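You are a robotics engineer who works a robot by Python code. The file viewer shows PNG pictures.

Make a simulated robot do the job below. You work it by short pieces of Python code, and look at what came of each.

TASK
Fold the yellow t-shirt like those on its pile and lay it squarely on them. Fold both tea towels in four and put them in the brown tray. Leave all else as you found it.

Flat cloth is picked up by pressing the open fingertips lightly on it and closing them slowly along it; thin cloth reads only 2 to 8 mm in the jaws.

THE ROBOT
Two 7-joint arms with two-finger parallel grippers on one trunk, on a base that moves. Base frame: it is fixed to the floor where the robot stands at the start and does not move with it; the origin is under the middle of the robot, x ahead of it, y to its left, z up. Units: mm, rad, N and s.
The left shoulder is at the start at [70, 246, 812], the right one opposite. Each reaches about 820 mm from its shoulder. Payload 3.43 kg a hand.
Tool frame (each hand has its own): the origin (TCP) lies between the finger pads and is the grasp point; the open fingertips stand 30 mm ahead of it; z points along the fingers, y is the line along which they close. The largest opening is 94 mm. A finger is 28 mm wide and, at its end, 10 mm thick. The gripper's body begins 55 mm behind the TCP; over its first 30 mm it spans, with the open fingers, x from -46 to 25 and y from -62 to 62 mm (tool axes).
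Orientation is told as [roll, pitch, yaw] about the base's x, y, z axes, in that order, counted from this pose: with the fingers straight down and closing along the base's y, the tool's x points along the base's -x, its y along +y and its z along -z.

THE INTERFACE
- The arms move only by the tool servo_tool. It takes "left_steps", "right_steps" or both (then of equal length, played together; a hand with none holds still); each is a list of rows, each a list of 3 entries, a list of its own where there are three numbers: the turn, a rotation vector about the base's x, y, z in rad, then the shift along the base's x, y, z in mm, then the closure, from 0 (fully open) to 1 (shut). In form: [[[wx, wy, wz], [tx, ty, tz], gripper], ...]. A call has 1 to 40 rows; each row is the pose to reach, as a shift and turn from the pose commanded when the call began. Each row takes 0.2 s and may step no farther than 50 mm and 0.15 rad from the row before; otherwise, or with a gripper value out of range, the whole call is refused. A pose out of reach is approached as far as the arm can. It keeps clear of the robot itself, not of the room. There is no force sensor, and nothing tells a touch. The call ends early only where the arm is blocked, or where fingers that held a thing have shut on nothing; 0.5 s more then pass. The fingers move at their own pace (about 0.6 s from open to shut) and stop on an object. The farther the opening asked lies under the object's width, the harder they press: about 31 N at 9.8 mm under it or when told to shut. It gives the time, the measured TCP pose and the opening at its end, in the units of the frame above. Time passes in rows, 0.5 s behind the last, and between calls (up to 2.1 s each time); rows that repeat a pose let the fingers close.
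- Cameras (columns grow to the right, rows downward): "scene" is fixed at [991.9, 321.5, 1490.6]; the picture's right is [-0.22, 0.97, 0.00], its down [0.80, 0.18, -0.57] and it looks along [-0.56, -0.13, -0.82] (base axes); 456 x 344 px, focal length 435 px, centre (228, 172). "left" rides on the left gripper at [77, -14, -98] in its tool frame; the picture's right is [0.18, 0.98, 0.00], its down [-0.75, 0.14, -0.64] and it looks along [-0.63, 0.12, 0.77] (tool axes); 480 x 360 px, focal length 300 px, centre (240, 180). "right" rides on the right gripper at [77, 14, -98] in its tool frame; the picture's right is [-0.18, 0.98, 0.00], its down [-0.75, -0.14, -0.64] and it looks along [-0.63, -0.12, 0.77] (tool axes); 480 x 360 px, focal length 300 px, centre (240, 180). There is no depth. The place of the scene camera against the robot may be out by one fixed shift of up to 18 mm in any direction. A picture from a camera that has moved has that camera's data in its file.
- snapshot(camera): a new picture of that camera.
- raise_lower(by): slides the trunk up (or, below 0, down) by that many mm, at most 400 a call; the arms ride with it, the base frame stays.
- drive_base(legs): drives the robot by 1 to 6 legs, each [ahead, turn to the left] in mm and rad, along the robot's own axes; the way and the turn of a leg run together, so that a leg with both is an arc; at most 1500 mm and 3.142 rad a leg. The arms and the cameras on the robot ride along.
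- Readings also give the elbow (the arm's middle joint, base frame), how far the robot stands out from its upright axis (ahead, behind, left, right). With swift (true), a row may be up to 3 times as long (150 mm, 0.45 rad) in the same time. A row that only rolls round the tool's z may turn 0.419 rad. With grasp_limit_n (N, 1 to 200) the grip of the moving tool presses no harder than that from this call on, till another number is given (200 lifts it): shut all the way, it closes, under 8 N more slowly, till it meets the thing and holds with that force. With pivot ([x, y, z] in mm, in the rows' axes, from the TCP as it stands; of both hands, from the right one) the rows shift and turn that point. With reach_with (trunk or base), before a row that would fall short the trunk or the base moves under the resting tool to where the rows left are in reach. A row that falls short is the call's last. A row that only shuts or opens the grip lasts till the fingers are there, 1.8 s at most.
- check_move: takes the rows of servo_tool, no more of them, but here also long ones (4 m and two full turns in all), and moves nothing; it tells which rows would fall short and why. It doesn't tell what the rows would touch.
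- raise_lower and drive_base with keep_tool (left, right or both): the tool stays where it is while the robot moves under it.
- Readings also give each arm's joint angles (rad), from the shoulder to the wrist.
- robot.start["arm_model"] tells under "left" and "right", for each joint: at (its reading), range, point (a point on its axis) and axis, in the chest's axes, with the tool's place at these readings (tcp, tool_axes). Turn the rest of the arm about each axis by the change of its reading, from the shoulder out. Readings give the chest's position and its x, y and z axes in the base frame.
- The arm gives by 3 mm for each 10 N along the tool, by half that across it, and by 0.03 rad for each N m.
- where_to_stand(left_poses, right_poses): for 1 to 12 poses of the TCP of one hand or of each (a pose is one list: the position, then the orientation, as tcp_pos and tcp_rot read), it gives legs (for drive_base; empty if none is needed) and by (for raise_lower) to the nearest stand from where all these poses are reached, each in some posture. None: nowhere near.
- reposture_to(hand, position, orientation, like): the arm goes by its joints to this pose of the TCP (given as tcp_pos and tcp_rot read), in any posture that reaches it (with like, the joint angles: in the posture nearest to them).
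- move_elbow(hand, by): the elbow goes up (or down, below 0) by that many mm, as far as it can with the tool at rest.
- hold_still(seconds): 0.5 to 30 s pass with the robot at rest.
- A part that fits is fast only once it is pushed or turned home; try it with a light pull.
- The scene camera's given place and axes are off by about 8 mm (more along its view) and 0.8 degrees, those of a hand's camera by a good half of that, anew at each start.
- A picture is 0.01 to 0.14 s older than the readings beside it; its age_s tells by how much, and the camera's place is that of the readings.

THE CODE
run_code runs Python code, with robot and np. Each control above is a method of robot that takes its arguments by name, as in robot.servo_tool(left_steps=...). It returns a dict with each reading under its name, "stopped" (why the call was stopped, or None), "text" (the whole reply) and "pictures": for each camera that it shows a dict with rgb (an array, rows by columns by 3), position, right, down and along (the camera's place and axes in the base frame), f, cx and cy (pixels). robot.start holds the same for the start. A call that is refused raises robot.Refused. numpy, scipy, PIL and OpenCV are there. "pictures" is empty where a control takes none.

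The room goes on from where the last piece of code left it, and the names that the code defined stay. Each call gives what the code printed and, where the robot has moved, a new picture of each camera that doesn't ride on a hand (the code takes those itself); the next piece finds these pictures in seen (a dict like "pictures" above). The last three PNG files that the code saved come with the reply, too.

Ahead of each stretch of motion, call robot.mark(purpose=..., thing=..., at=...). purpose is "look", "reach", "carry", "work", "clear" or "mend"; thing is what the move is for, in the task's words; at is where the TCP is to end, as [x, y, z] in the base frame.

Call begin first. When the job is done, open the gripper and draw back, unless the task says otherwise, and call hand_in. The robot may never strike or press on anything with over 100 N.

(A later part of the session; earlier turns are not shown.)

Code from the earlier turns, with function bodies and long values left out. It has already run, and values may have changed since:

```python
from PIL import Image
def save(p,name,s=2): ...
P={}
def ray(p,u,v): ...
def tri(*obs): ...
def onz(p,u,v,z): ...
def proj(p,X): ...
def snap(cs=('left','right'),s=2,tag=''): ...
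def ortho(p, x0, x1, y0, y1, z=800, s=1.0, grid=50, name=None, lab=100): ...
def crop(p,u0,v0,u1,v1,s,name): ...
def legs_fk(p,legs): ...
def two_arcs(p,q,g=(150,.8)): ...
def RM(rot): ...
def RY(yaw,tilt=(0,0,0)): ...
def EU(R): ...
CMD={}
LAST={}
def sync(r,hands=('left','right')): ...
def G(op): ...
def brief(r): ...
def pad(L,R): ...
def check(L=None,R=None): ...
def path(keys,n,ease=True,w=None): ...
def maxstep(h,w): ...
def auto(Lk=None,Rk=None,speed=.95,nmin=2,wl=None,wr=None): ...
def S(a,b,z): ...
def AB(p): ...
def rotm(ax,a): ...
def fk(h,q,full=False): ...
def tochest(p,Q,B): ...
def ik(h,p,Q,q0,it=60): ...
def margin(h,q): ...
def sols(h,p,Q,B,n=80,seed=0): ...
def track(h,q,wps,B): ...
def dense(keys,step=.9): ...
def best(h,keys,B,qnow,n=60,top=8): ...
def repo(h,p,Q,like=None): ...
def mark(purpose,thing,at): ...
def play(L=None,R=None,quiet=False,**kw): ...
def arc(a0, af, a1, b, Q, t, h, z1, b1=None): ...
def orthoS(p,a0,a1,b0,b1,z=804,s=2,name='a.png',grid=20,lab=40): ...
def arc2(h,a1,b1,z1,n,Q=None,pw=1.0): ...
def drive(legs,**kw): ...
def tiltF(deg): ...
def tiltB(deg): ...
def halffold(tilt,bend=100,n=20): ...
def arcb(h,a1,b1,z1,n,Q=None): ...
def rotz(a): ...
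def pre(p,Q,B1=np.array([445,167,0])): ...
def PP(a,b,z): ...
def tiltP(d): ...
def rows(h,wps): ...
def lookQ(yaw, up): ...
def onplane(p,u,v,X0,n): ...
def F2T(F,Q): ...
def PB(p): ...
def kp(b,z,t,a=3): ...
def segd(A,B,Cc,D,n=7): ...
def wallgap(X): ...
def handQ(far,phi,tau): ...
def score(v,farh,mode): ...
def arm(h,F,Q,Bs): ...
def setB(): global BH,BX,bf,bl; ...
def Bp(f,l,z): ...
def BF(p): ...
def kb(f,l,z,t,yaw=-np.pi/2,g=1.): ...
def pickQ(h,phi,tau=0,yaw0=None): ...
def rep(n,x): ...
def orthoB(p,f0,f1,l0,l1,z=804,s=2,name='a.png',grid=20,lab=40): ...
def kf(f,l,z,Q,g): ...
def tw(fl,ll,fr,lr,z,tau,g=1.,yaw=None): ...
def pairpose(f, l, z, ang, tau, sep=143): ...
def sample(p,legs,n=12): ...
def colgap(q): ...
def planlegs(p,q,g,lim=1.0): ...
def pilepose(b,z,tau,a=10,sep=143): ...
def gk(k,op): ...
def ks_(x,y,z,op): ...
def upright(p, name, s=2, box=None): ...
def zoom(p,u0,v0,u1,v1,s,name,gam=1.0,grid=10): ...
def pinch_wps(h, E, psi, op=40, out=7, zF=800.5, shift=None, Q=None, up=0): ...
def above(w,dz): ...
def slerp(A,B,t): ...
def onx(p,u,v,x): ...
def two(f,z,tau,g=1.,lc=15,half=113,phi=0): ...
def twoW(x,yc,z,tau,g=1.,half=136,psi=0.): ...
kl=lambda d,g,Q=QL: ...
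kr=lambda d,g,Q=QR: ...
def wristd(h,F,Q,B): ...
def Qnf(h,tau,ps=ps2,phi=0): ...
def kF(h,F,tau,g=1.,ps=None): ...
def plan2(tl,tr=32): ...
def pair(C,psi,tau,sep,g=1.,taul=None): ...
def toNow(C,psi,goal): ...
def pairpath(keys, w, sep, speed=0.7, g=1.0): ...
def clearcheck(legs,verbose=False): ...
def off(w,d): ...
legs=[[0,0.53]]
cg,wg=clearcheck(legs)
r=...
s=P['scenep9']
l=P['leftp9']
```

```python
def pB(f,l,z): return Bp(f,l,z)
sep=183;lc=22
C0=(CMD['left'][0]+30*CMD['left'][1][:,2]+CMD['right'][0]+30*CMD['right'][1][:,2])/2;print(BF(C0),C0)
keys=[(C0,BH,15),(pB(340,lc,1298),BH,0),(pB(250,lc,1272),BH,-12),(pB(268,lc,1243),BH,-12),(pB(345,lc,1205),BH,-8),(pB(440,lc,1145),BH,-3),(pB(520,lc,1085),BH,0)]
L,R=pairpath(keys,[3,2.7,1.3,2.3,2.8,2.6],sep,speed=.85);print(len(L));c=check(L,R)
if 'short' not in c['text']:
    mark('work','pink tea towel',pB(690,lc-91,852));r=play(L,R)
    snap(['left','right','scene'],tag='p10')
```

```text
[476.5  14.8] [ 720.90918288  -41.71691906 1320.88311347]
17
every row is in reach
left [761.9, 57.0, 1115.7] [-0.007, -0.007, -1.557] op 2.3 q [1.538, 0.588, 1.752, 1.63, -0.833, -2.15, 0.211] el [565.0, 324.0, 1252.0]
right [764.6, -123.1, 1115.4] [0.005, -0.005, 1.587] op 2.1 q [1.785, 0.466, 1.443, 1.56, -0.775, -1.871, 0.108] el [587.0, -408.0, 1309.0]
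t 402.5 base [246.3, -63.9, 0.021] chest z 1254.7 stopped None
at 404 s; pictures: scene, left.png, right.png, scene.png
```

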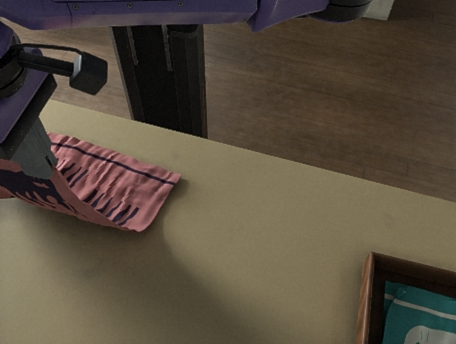

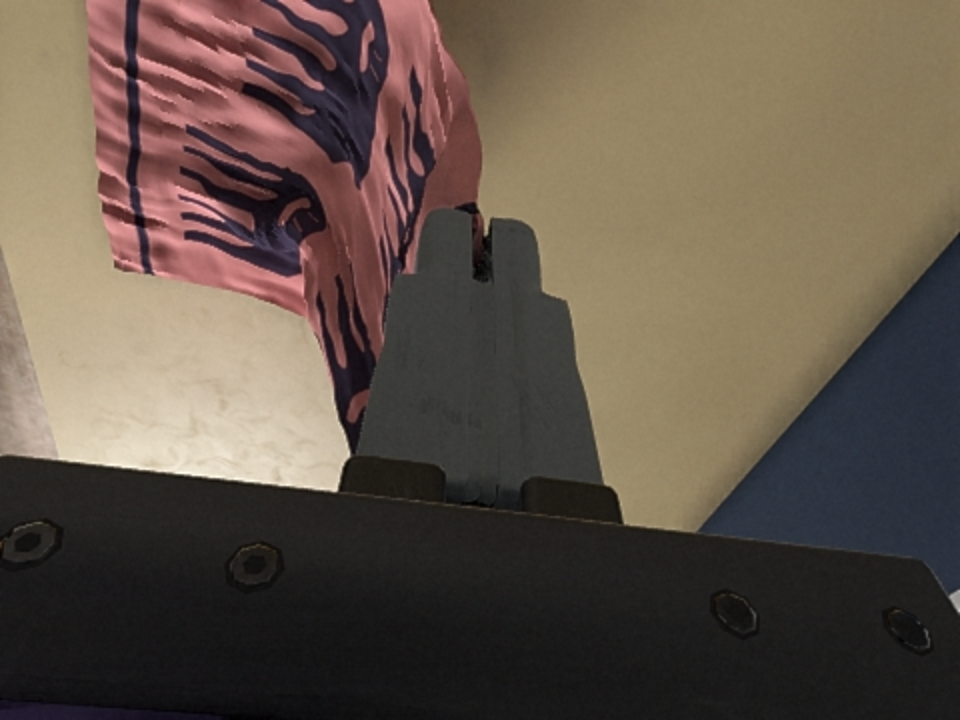

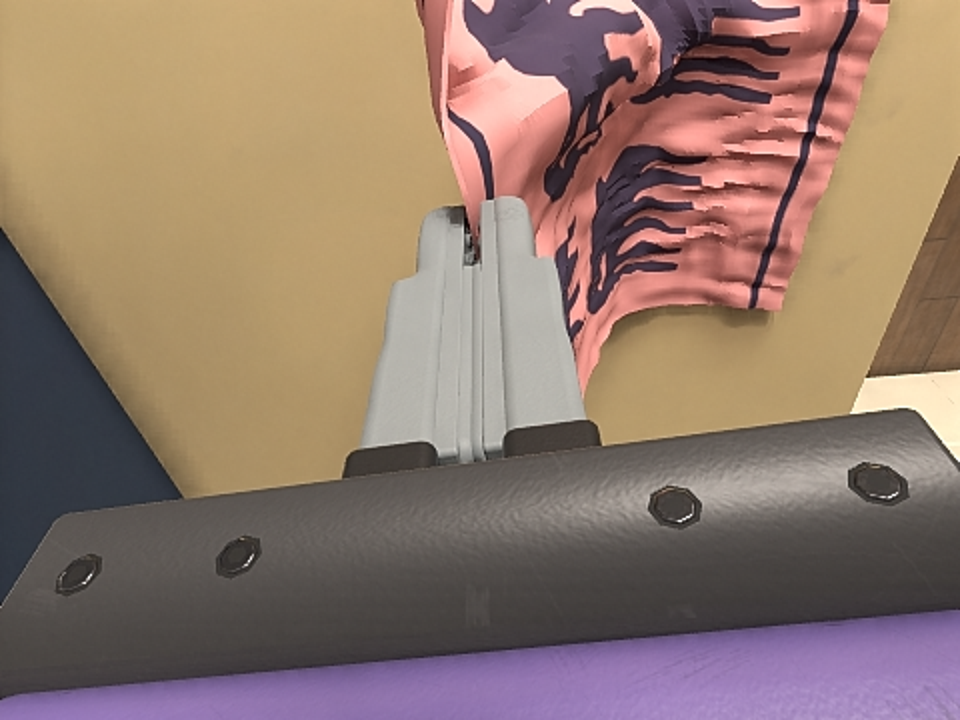

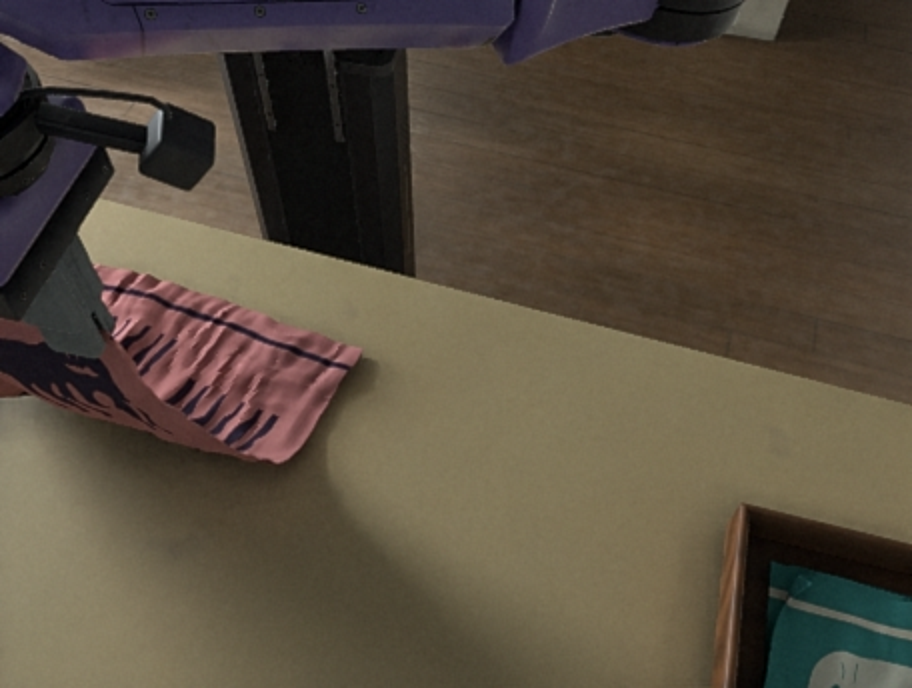

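```python
s=P['scenep10'];l=P['leftp10'];r_=P['rightp10']
NL=onz(s,181,174,804);NR=onz(l,57,133,804)
print(NL.round(),onz(r_,390,155,804).round(),NR.round(),onz(s,48,132,804).round())
print('left edge',onz(s,148,225,804).round(),onz(r_,335,153,804).round(),'right edge',onz(l,130,147,804).round())
```

```text
[547. 126. 804.] [552. 129. 804.] [ 510. -169.  804.] [ 507. -171.  804.]
left edge [666. 101. 804.] [642. 109. 804.] right edge [ 622. -173.  804.]
at 404 s; pictures: none, as the robot has not moved
```

```python
mark('work','pink tea towel',[950,-129,852])
r=robot.raise_lower(by=-85);sync(r);brief(r)
legs=[[105,0]];cg,wg=clearcheck(legs)
if cg>50 and wg>120:
    r=drive(legs);setB()
    C0=(CMD['left'][0]+30*CMD['left'][1][:,2]+CMD['right'][0]+30*CMD['right'][1][:,2])/2;print(BF(C0),C0)
    sep=181;psP=-.134
    keys=[(C0,BH,0),((895,-32,925),-.06,0),((935,-36,860),-.12,-5),((960,-39,824),psP,-8)]
    L,R=pairpath(keys,[3,3,2],sep,speed=.6);print(len(L));c=check(L,R)
    if 'short' not in c['text']:
        r=play(L,R)
    snap(['left','right','scene'],tag='p11')
```

```text
left [761.9, 56.5, 1031.5] [-0.004, -0.009, -1.557] op 2.3 q [1.529, 0.586, 1.761, 1.63, -0.84, -2.154, 0.213] el [565.0, 324.0, 1166.0]
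right [764.4, -123.8, 1031.1] [0.005, -0.005, 1.587] op 2.1 q [1.778, 0.468, 1.45, 1.562, -0.782, -1.874, 0.11] el [587.0, -409.0, 1224.0]
t 406.3 base [246.3, -63.9, 0.021] chest z 1171.1 stopped None
end [ 3.5128e+02 -6.1700e+01  2.0000e-02] col 160 {'left_tcp_pos': 278, 'left_elbow': 494, 'right_tcp_pos': 263, 'right_elbow': 419, 'lsh': 738} ymin -407
left [863.6, 58.3, 1031.7] [-0.004, -0.007, -1.557] op 2.3 q [1.529, 0.586, 1.759, 1.63, -0.84, -2.154, 0.215] el [668.0, 326.0, 1166.0]
right [866.3, -121.8, 1031.2] [0.004, -0.004, 1.587] op 2.1 q [1.777, 0.468, 1.45, 1.562, -0.782, -1.874, 0.11] el [690.0, -407.0, 1223.0]
t 408.4 base [342.3, -62.6, 0.019] chest z 1171.1 stopped None
[519.2  21.7] [ 864.83049028  -31.79679675 1001.45072749]
10
every row is in reach
left [977.4, 49.6, 853.6] [-0.141, -0.005, -1.702] op 2.3 q [1.299, 0.002, 1.791, 0.466, -1.234, -1.892, -0.661] el [694.0, 162.0, 1100.0]
right [952.7, -127.8, 854.4] [0.14, -0.005, 1.435] op 2.1 q [1.414, 0.143, 1.408, 0.799, -0.927, -1.709, -0.25] el [708.0, -315.0, 1122.0]
t 411.6 base [342.3, -62.6, 0.019] chest z 1171.8 stopped None
at 412 s; pictures: scene, left.png, right.png, scene.png
```

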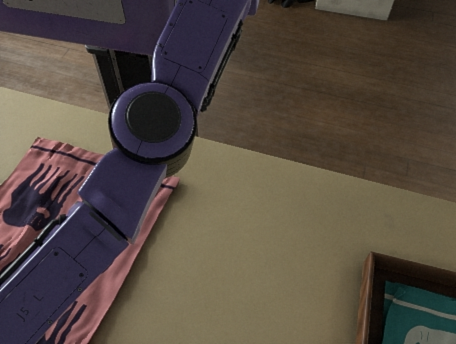

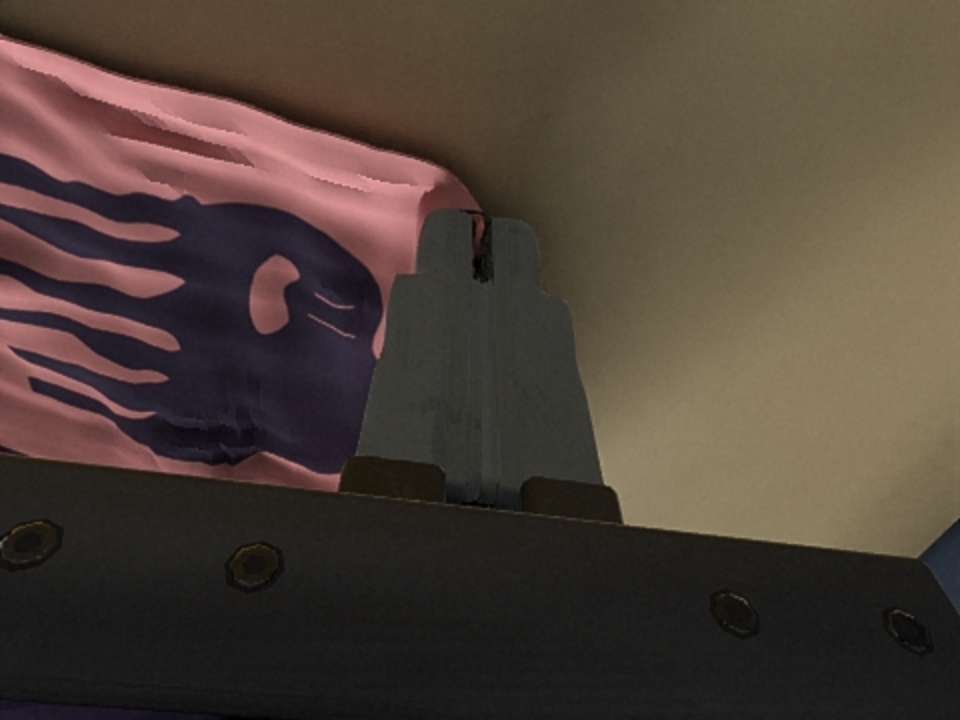

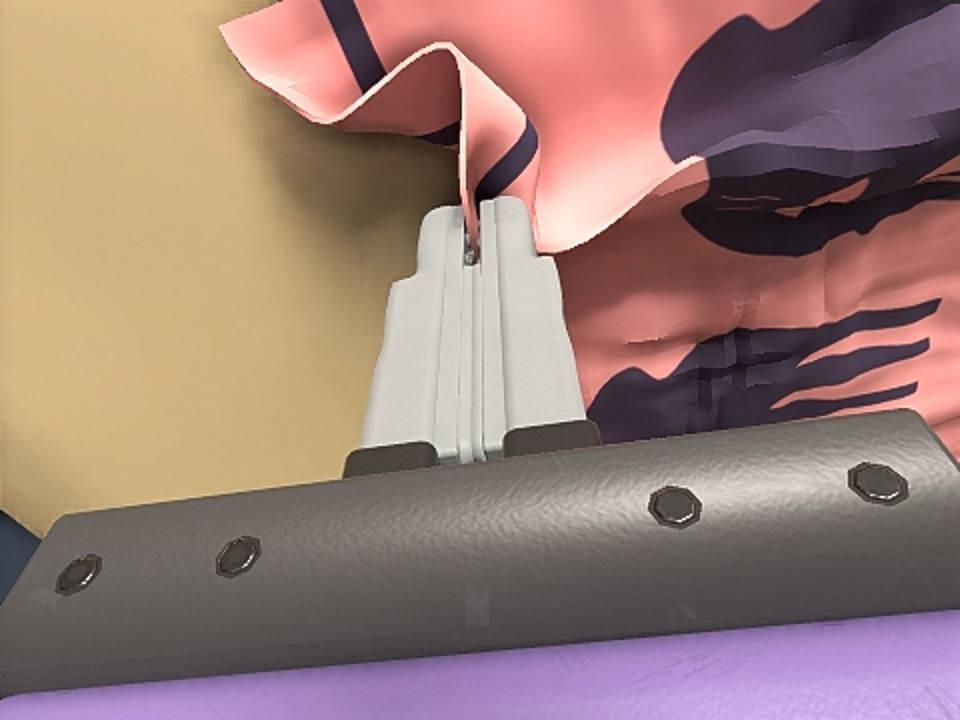

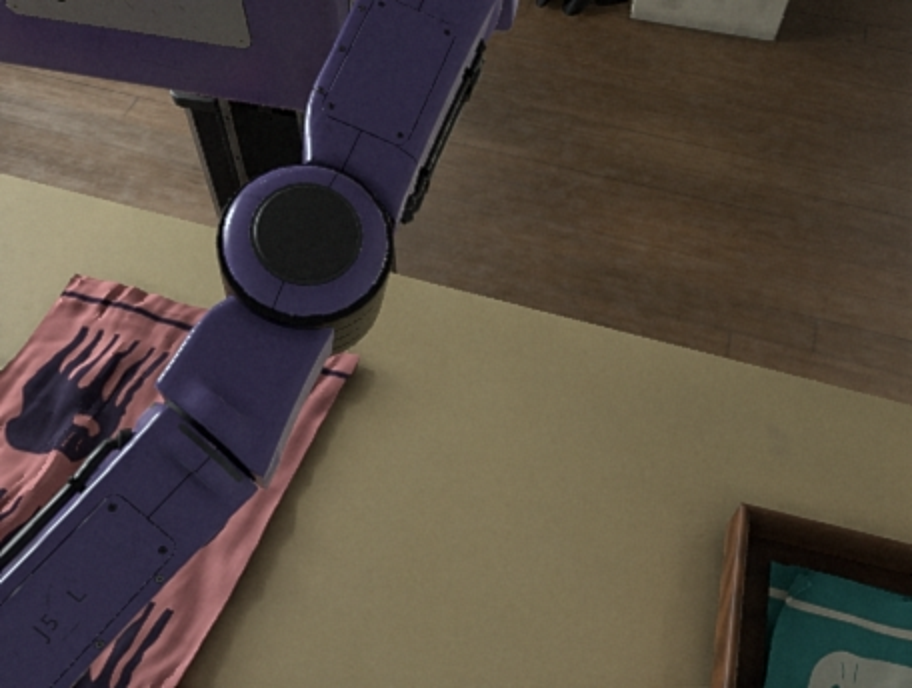

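```python
r_=P['rightp11']
for z in (804,815): print([onz(r_,*uv,z).round() for uv in [(110,13),(135,43),(160,61),(140,0)]])
p,Q,_=CMD['right'];Qn=pickQ('right',0,0,-.1)
R=[(p,Q,G(18)),(p,Q,G(22))]
sv=dict(CMD);CMD['right']=R[-1]
_,R2=auto(None,[(p+[6,0,32],Q,G(28)),(np.array([968,-180,915.]),Qn,G(40))],speed=.7);CMD.update(sv);R+=R2
c=check(None,R)
if 'short' not in c['text']:
    mark('reach','pink tea towel',[985,-190,832]);r=play(None,R)
    snap(['right','scene'],tag='p12')
    ortho(P['rightp12'],860,1040,-260,-60,805,4,grid=10,lab=20,name='a.png');
```

```text
[array([ 982., -192.,  804.]), array([ 979., -179.,  804.]), array([ 972., -168.,  804.]), array([ 968., -193.,  804.])]
[array([ 979., -193.,  815.]), array([ 976., -180.,  815.]), array([ 970., -170.,  815.]), array([ 966., -193.,  815.])]
every row is in reach
left [977.7, 50.0, 853.0] [-0.141, 0.0, -1.702] op 2.3 q [1.297, 0.0, 1.789, 0.461, -1.237, -1.89, -0.663] el [694.0, 161.0, 1101.0]
right [969.3, -179.9, 914.6] [0.0, 0.0, 1.471] op 39.9 q [1.534, 0.365, 1.417, 1.08, -1.011, -1.688, -0.229] el [704.0, -379.0, 1158.0]
t 413.6 base [342.3, -62.6, 0.019] chest z 1172.7 stopped None
at 414 s; pictures: scene, right.png, scene.png, a.png
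```

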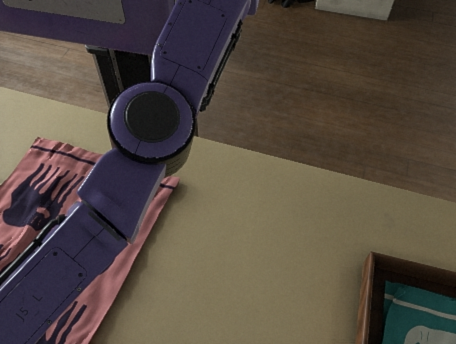

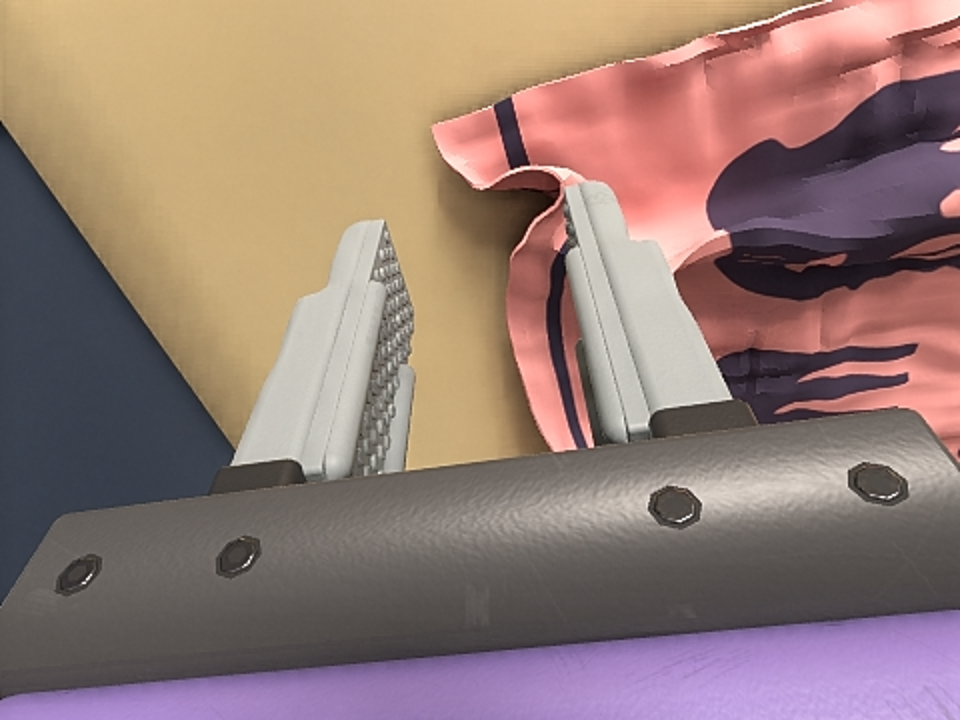

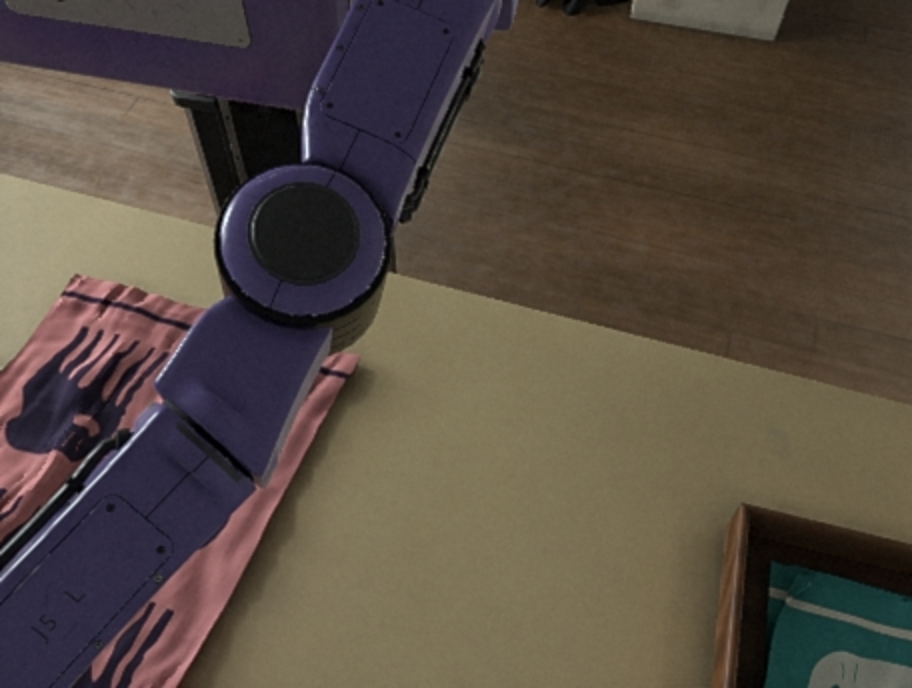

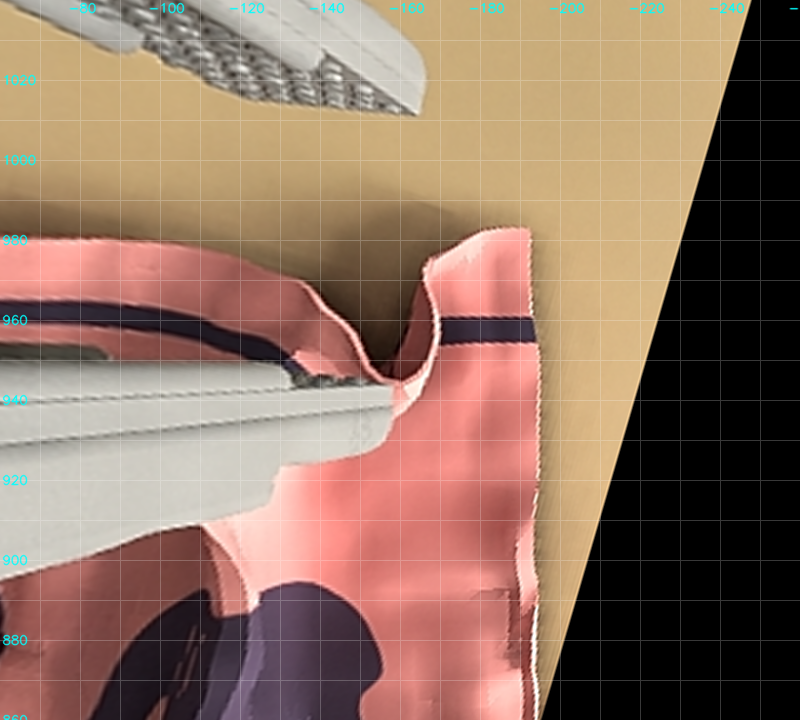

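```python
print(LAST['t'], CMD['right'][0], CMD['left'][0])
Qp=pickQ('right',0,-4,-.05)
WR=pinch_wps('right',(981.5,-184),-.05+np.pi,38,out=6,zF=799.6,shift=7,Q=Qp)
_,R=auto(None,[off(WR[0],(0,-14,45)),off(WR[0],(0,-12,14)),WR[0]],speed=.45,wr=[2,1.5,1.3]);R+=WR
c=check(None,R)
if 'short' not in c['text']:
    mark('reach','pink tea towel',WR[-1][0]);r=play(None,R)
    snap(['right'],tag='p13')
```

```text
413.6 [ 968. -180.  915.] [976.2285047   50.13090301 853.70804206]
every row is in reach
left [977.1, 50.2, 853.4] [-0.141, -0.002, -1.702] op 2.3 q [1.297, 0.002, 1.789, 0.464, -1.237, -1.892, -0.661] el [694.0, 161.0, 1100.0]
right [965.5, -182.1, 831.9] [0.065, -0.003, 1.517] op 1.9 q [1.37, 0.274, 1.435, 0.881, -1.075, -1.613, -0.405] el [703.0, -353.0, 1111.0]
t 417.1 base [342.3, -62.6, 0.019] chest z 1172.1 stopped None
at 417 s; pictures: scene, right.png
```

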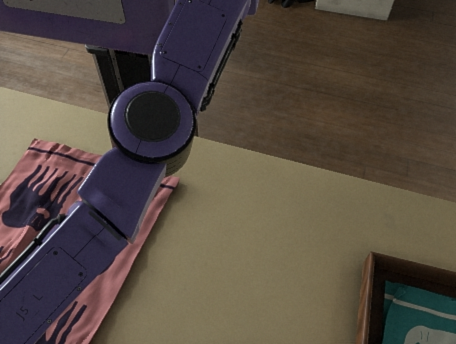

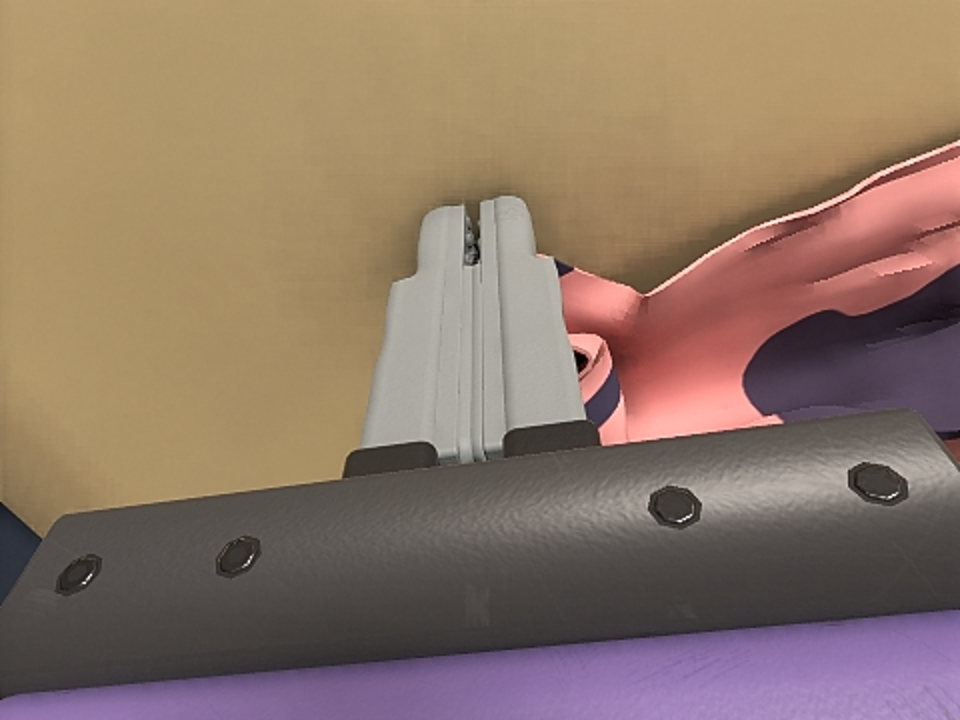

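```python
QL=pickQ('left',0,0,-.07);QR=pickQ('right',0,0,-.07)
Lk=[(F2T([945,60,860],QL),QL,1.)]
Rk=[(CMD['right'][0]+[-6,-3,22],slerp(CMD['right'][1],QR,.3),1.),(F2T([930,-208,860],QR),QR,1.)]
L,R=auto(Lk,Rk,speed=.35);print(len(L));c=check(L,R)
if 'short' not in c['text']:
    mark('work','pink tea towel',[545,-160,850]);r=play(L,R)
    snap(['left','right','scene'],tag='p14')
```

```text
6
every row is in reach
left [945.4, 59.5, 889.3] [-0.004, -0.002, -1.644] op 2.3 q [1.274, 0.367, 1.782, 1.159, -1.258, -1.885, -0.293] el [682.0, 266.0, 1095.0]
right [930.3, -207.7, 889.6] [0.002, -0.003, 1.499] op 1.9 q [1.52, 0.541, 1.382, 1.342, -1.08, -1.613, -0.199] el [686.0, -427.0, 1152.0]
t 418.8 base [342.3, -62.6, 0.019] chest z 1170.8 stopped None
at 419 s; pictures: scene, left.png, right.png, scene.png
```

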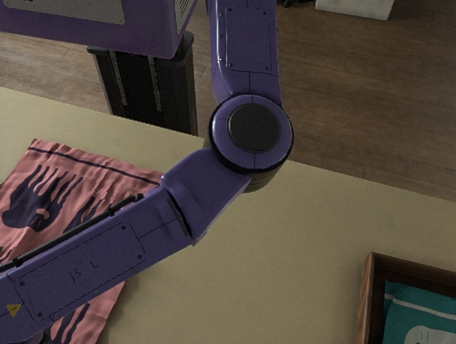

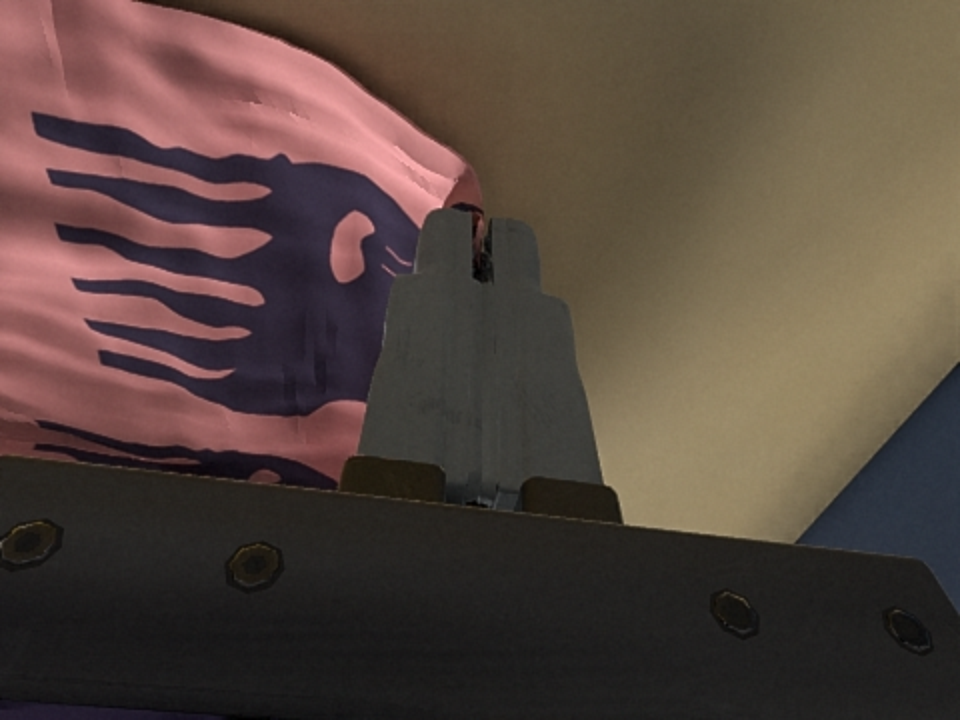

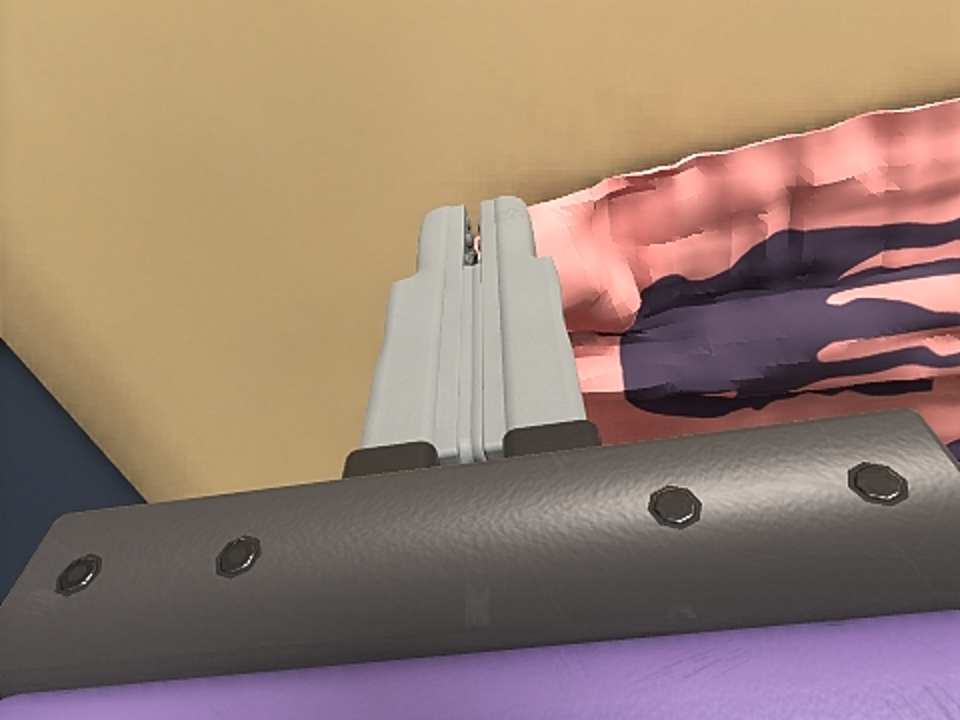

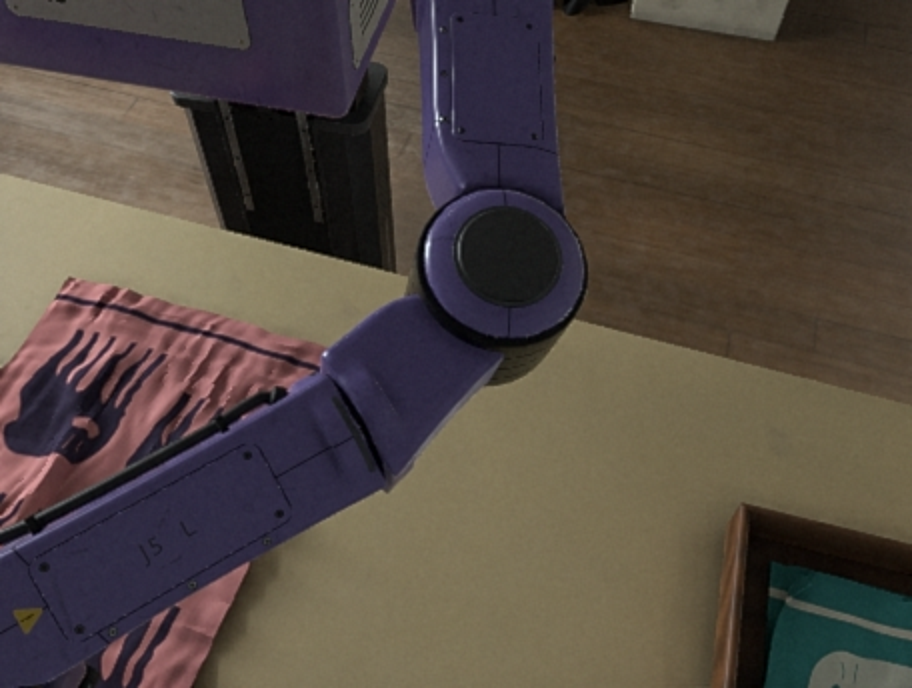

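```python
a=ortho(P['scenep14'],470,1000,-250,170,804,1.5,grid=20,lab=40);b=ortho(P['scenep12'],470,1000,-250,170,804,1.5,grid=20,lab=40)
Image.fromarray((255*(np.hstack([a,b])/255)**.7).astype('u1')).save('a.png')
a=ortho(P['rightp14'],700,1000,-250,170,804,1.5,grid=20,lab=40);b=ortho(P['leftp14'],700,1000,-250,170,804,1.5,grid=20,lab=40)
Image.fromarray(np.hstack([a,b])).save('b.png')
print(onz(P['scenep14'],35,139,804),onz(P['scenep12'],179,178,804))
```

```text
[ 530.2918868 -188.1727811  804.       ] [556.85198679 125.36526631 804.        ]
at 419 s; pictures: a.png, b.png
```

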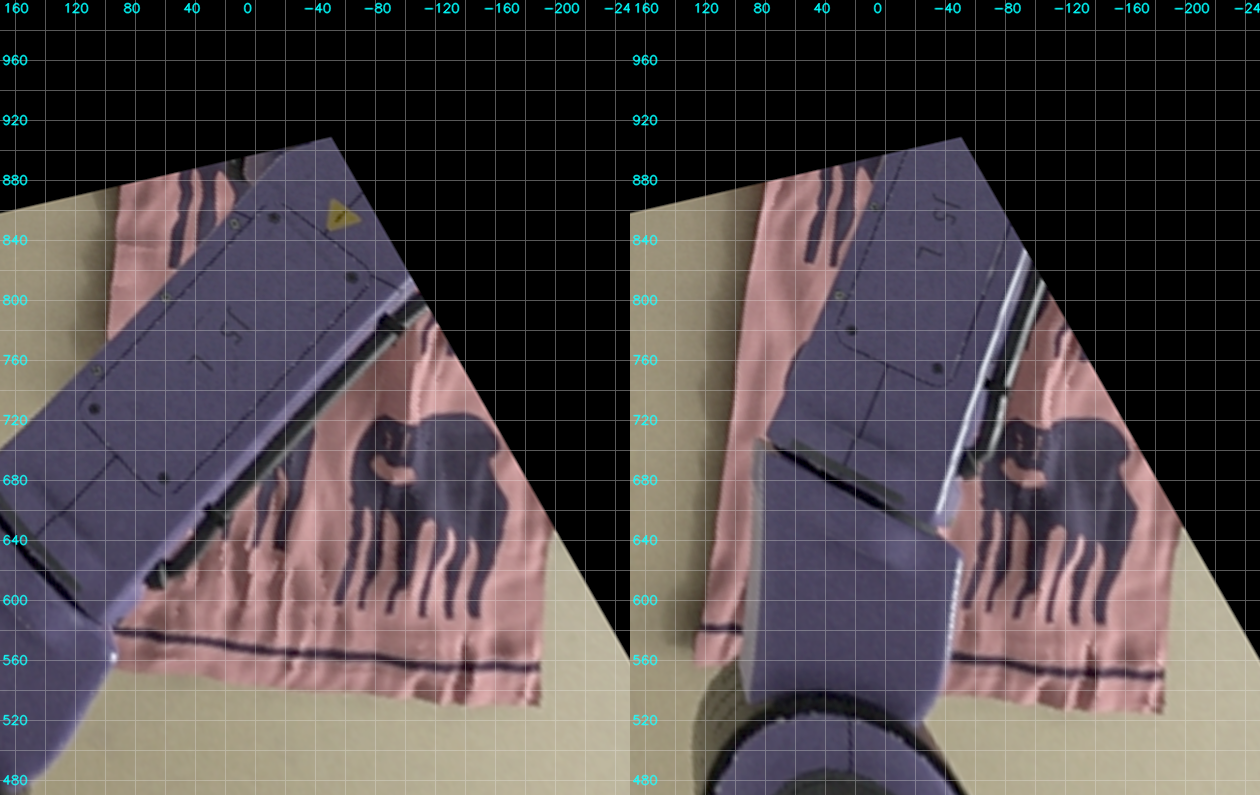

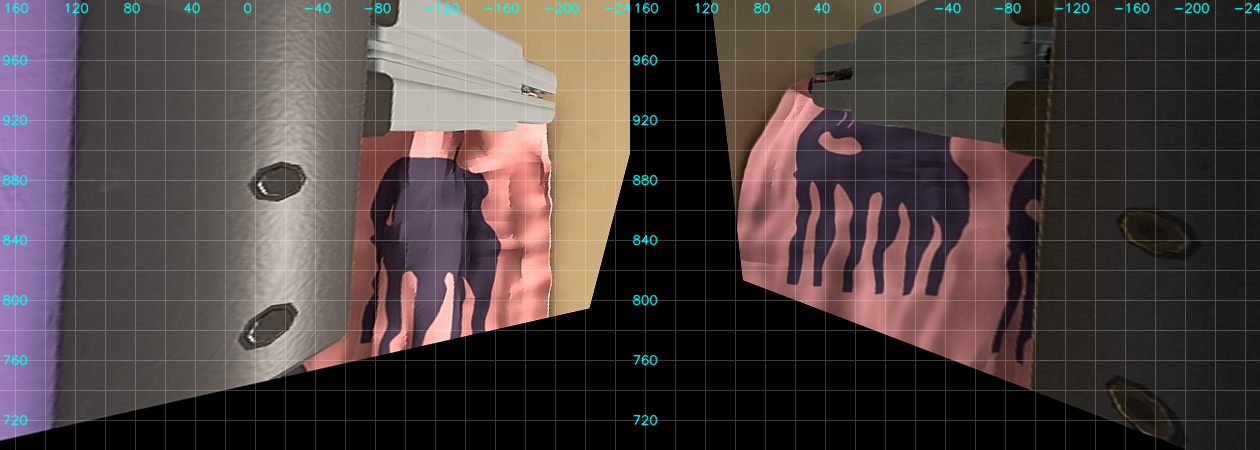

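```python
psP=-.085
def two2(C,psi,tau,sep,g=1.): return pair(C,psi,tau,sep,g)
k=pair((868,-62,936),psP,0,284)
L,R=auto([k[0]],[k[1]],speed=.6);c=check(L,R)
if 'short' not in c['text']:
    mark('work','pink tea towel',[528,-189,846]);r=play(L,R)
    meas=np.linalg.norm(np.array(r['left_tcp_pos'])-r['right_tcp_pos']);print('sep',meas)
    if min(r['left_opening'],r['right_opening'])>1:
        legs=[[-175,0]];cg,wg=clearcheck(legs);r=drive(legs);setB()
        C0=(CMD['left'][0]+30*CMD['left'][1][:,2]+CMD['right'][0]+30*CMD['right'][1][:,2])/2;print(C0)
        sep=286
        L,R=pairpath([(C0,psP,0),((645,-50,888),psP,10),((602,-45,852),psP,22)],[2,2],sep,speed=.55);c=check(L,R)
        if 'short' not in c['text']: r=play(L,R);print('sep',np.linalg.norm(np.array(r['left_tcp_pos'])-r['right_tcp_pos']))
    snap(['left','right','scene'],tag='p15')
    a=ortho(P['leftp15'],480,820,-250,170,805,1.6,grid=20,lab=40);b=ortho(P['rightp15'],480,820,-250,170,805,1.6,grid=20,lab=40);c_=ortho(P['scenep15'],480,820,-250,170,805,1.6,grid=20,lab=40)
    Image.fromarray(np.vstack([np.hstack([a,b]),np.hstack([c_,c_*0])])).save('scene.png')
```

```text
every row is in reach
left [880.8, 79.4, 964.8] [0.0, -0.002, -1.651] op 2.3 q [1.381, 0.613, 1.772, 1.593, -1.038, -2.042, -0.026] el [661.0, 332.0, 1129.0]
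right [857.4, -204.0, 965.3] [0.002, -0.003, 1.491] op 1.9 q [1.703, 0.721, 1.368, 1.745, -0.958, -1.73, 0.066] el [660.0, -473.0, 1196.0]
t 420.4 base [342.3, -62.6, 0.019] chest z 1171.1 stopped None
sep 284.36485366514614
end [ 1.6733e+02 -6.5920e+01  2.0000e-02] col 186 {'left_tcp_pos': 290, 'left_elbow': 527, 'right_tcp_pos': 294, 'right_elbow': 472, 'lsh': 764} ymin -476
left [708.0, 77.9, 964.9] [-0.002, -0.003, -1.648] op 2.3 q [1.388, 0.613, 1.772, 1.592, -1.03, -2.047, -0.023] el [486.0, 330.0, 1128.0]
right [685.1, -205.5, 964.7] [0.003, -0.002, 1.485] op 1.9 q [1.702, 0.723, 1.377, 1.744, -0.953, -1.742, 0.079] el [487.0, -475.0, 1194.0]
t 422.8 base [173.2, -64.9, 0.021] chest z 1168.3 stopped None
[696.47435499 -63.8088064  934.800195  ]
every row is in reach
left [602.0, 98.0, 880.0] [0.386, 0.0, -1.654] op 2.5 q [1.07, 0.988, 1.698, 2.258, -1.836, -1.639, 0.126] el [397.0, 411.0, 1085.0]
right [577.8, -186.5, 879.8] [-0.382, 0.002, 1.484] op 1.9 q [1.573, 0.813, 1.176, 2.302, -1.765, -1.585, 0.639] el [472.0, -498.0, 1159.0]
t 424.9 base [173.2, -64.9, 0.021] chest z 1170.4 stopped None
sep 285.52745927493555
at 425 s; pictures: scene, left.png, right.png, scene.png
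```

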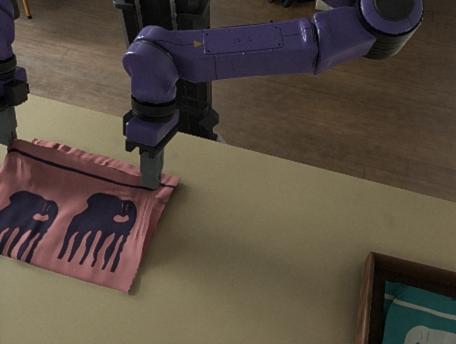

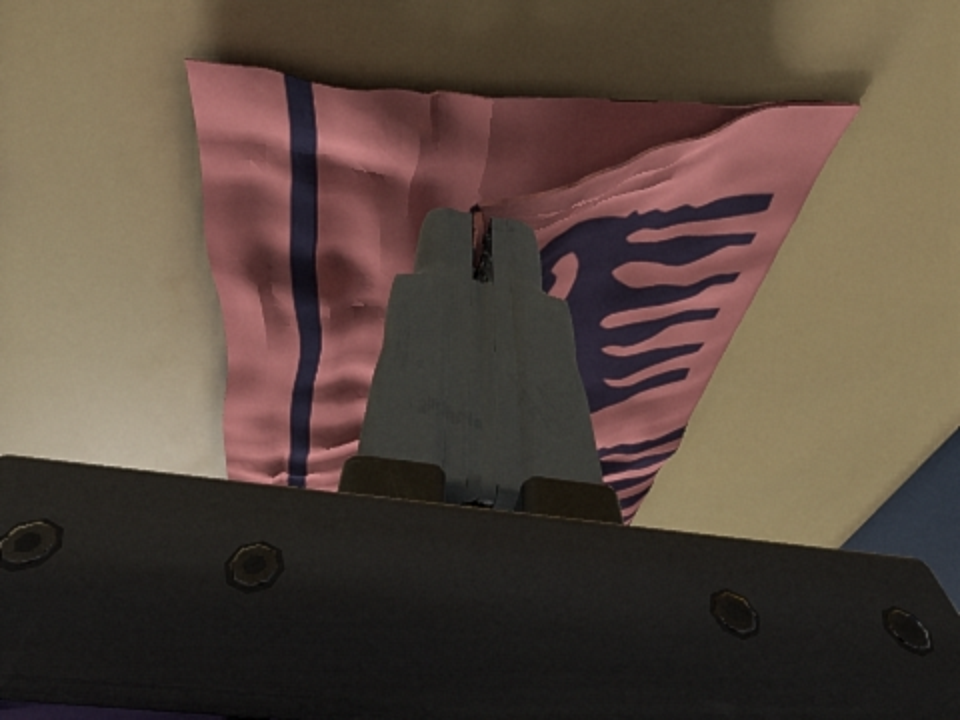

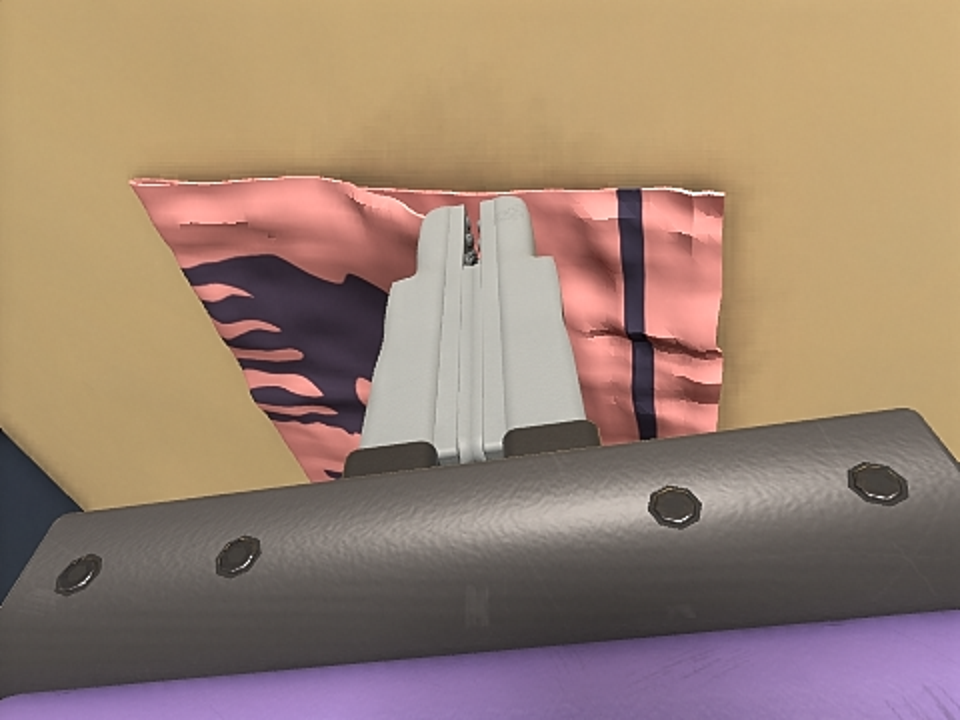

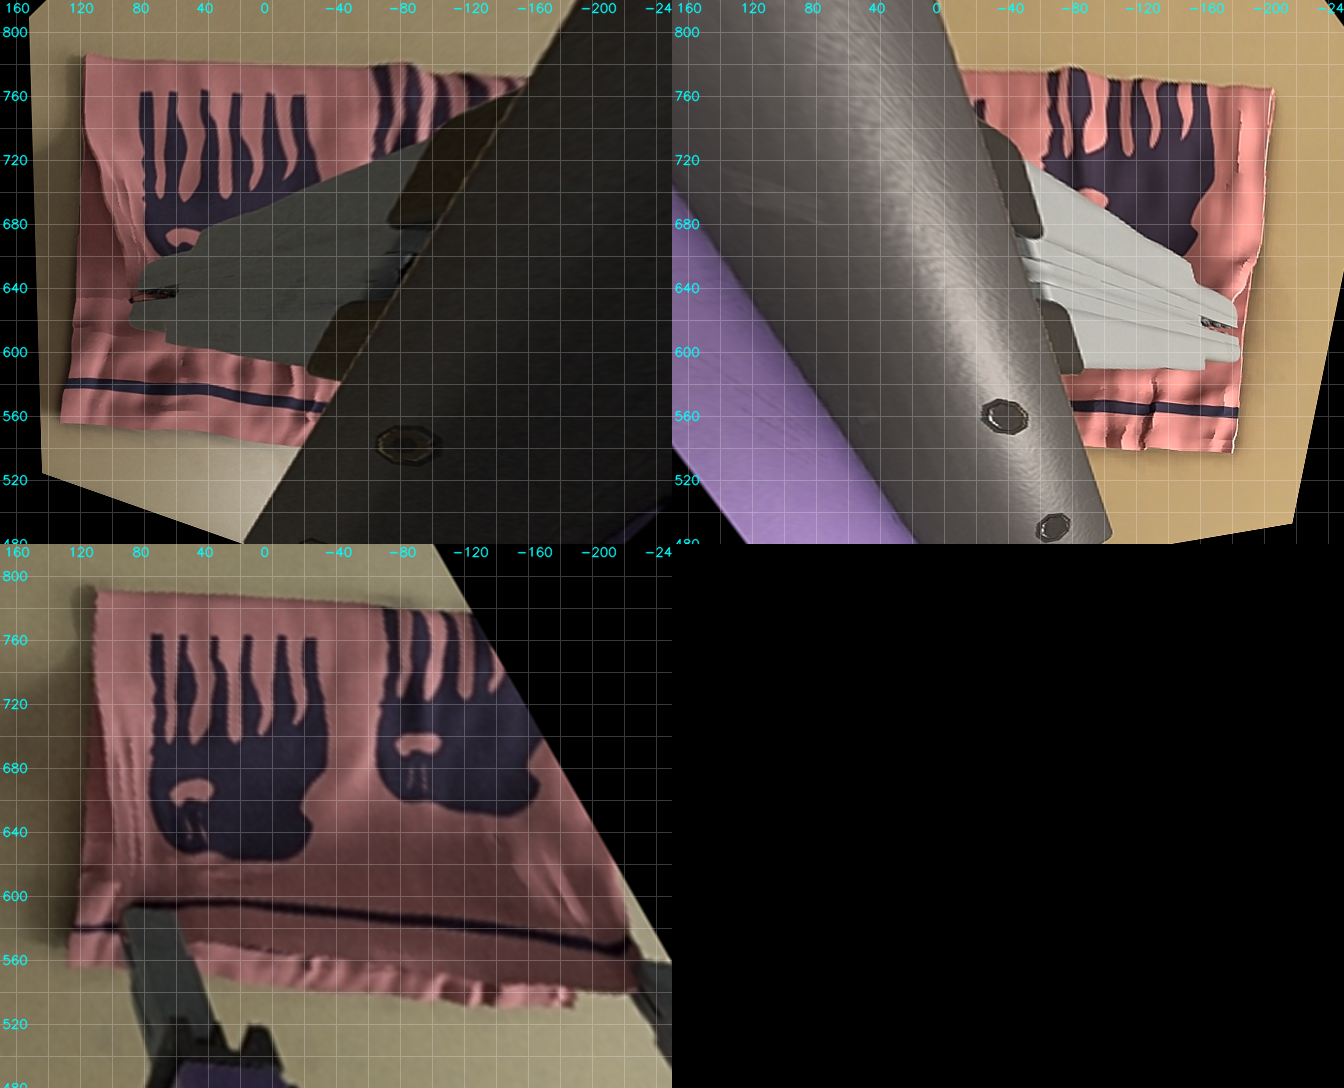

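```python
QL=pickQ('left',0,31,-.08);QR=pickQ('right',0,31,-.08)
FLf=np.array([578,110,820.]);FRf=np.array([549,-179,820.])
kl=lambda d,g,Q=QL:(F2T(FLf+d,Q),Q,g);kr=lambda d,g,Q=QR:(F2T(FRf+d,Q),Q,g)
L,R=auto([kl(0,1.)],[kr(0,1.)],speed=.4)
L+=[kl(0,G(16)),kl(0,G(18))];R+=[kr(0,G(16)),kr(0,G(18))]
sv=dict(CMD);CMD['left']=L[-1];CMD['right']=R[-1]
Q2L=pickQ('left',0,24,-.08);Q2R=pickQ('right',0,24,-.08)
k2=pair((600,-38,900),-.08,8,300,G(40));k3=pair((665,-45,985),-.08,0,320,G(50))
L2,R2=auto([kl(np.array([-13,0,30]),G(26),Q2L),k2[0],k3[0]],[kr(np.array([-13,0,30]),G(26),Q2R),k2[1],k3[1]],speed=.9,wl=[1.7,3,3],wr=[1.7,3,3]);CMD.update(sv)
c=check(L+L2,R+R2)
if 'short' not in c['text']:
    r=play(L,R,quiet=True)
    mark('clear','pink tea towel',R2[-1][0]);r=play(L2,R2)
    snap(['left','right','scene'],tag='p16')
    a=ortho(P['leftp16'],480,820,-250,170,806,1.6,grid=20,lab=40);b=ortho(P['rightp16'],480,820,-250,170,806,1.6,grid=20,lab=40)
    Image.fromarray(np.hstack([a,b])).save('scene.png')
```

```text
every row is in reach
left [676.2, 114.1, 1016.6] [-0.004, 0.0, -1.655] op 50.4 q [1.48, 0.77, 1.785, 1.758, -0.859, -2.152, 0.051] el [463.0, 367.0, 1154.0]
right [650.8, -204.0, 1016.4] [-0.002, -0.002, 1.492] op 50.0 q [1.806, 0.782, 1.408, 1.881, -0.829, -1.845, 0.194] el [472.9, -489.0, 1217.0]
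t 429.0 base [173.2, -64.9, 0.021] chest z 1168.8 stopped None
at 429 s; pictures: scene, left.png, right.png, scene.png
```

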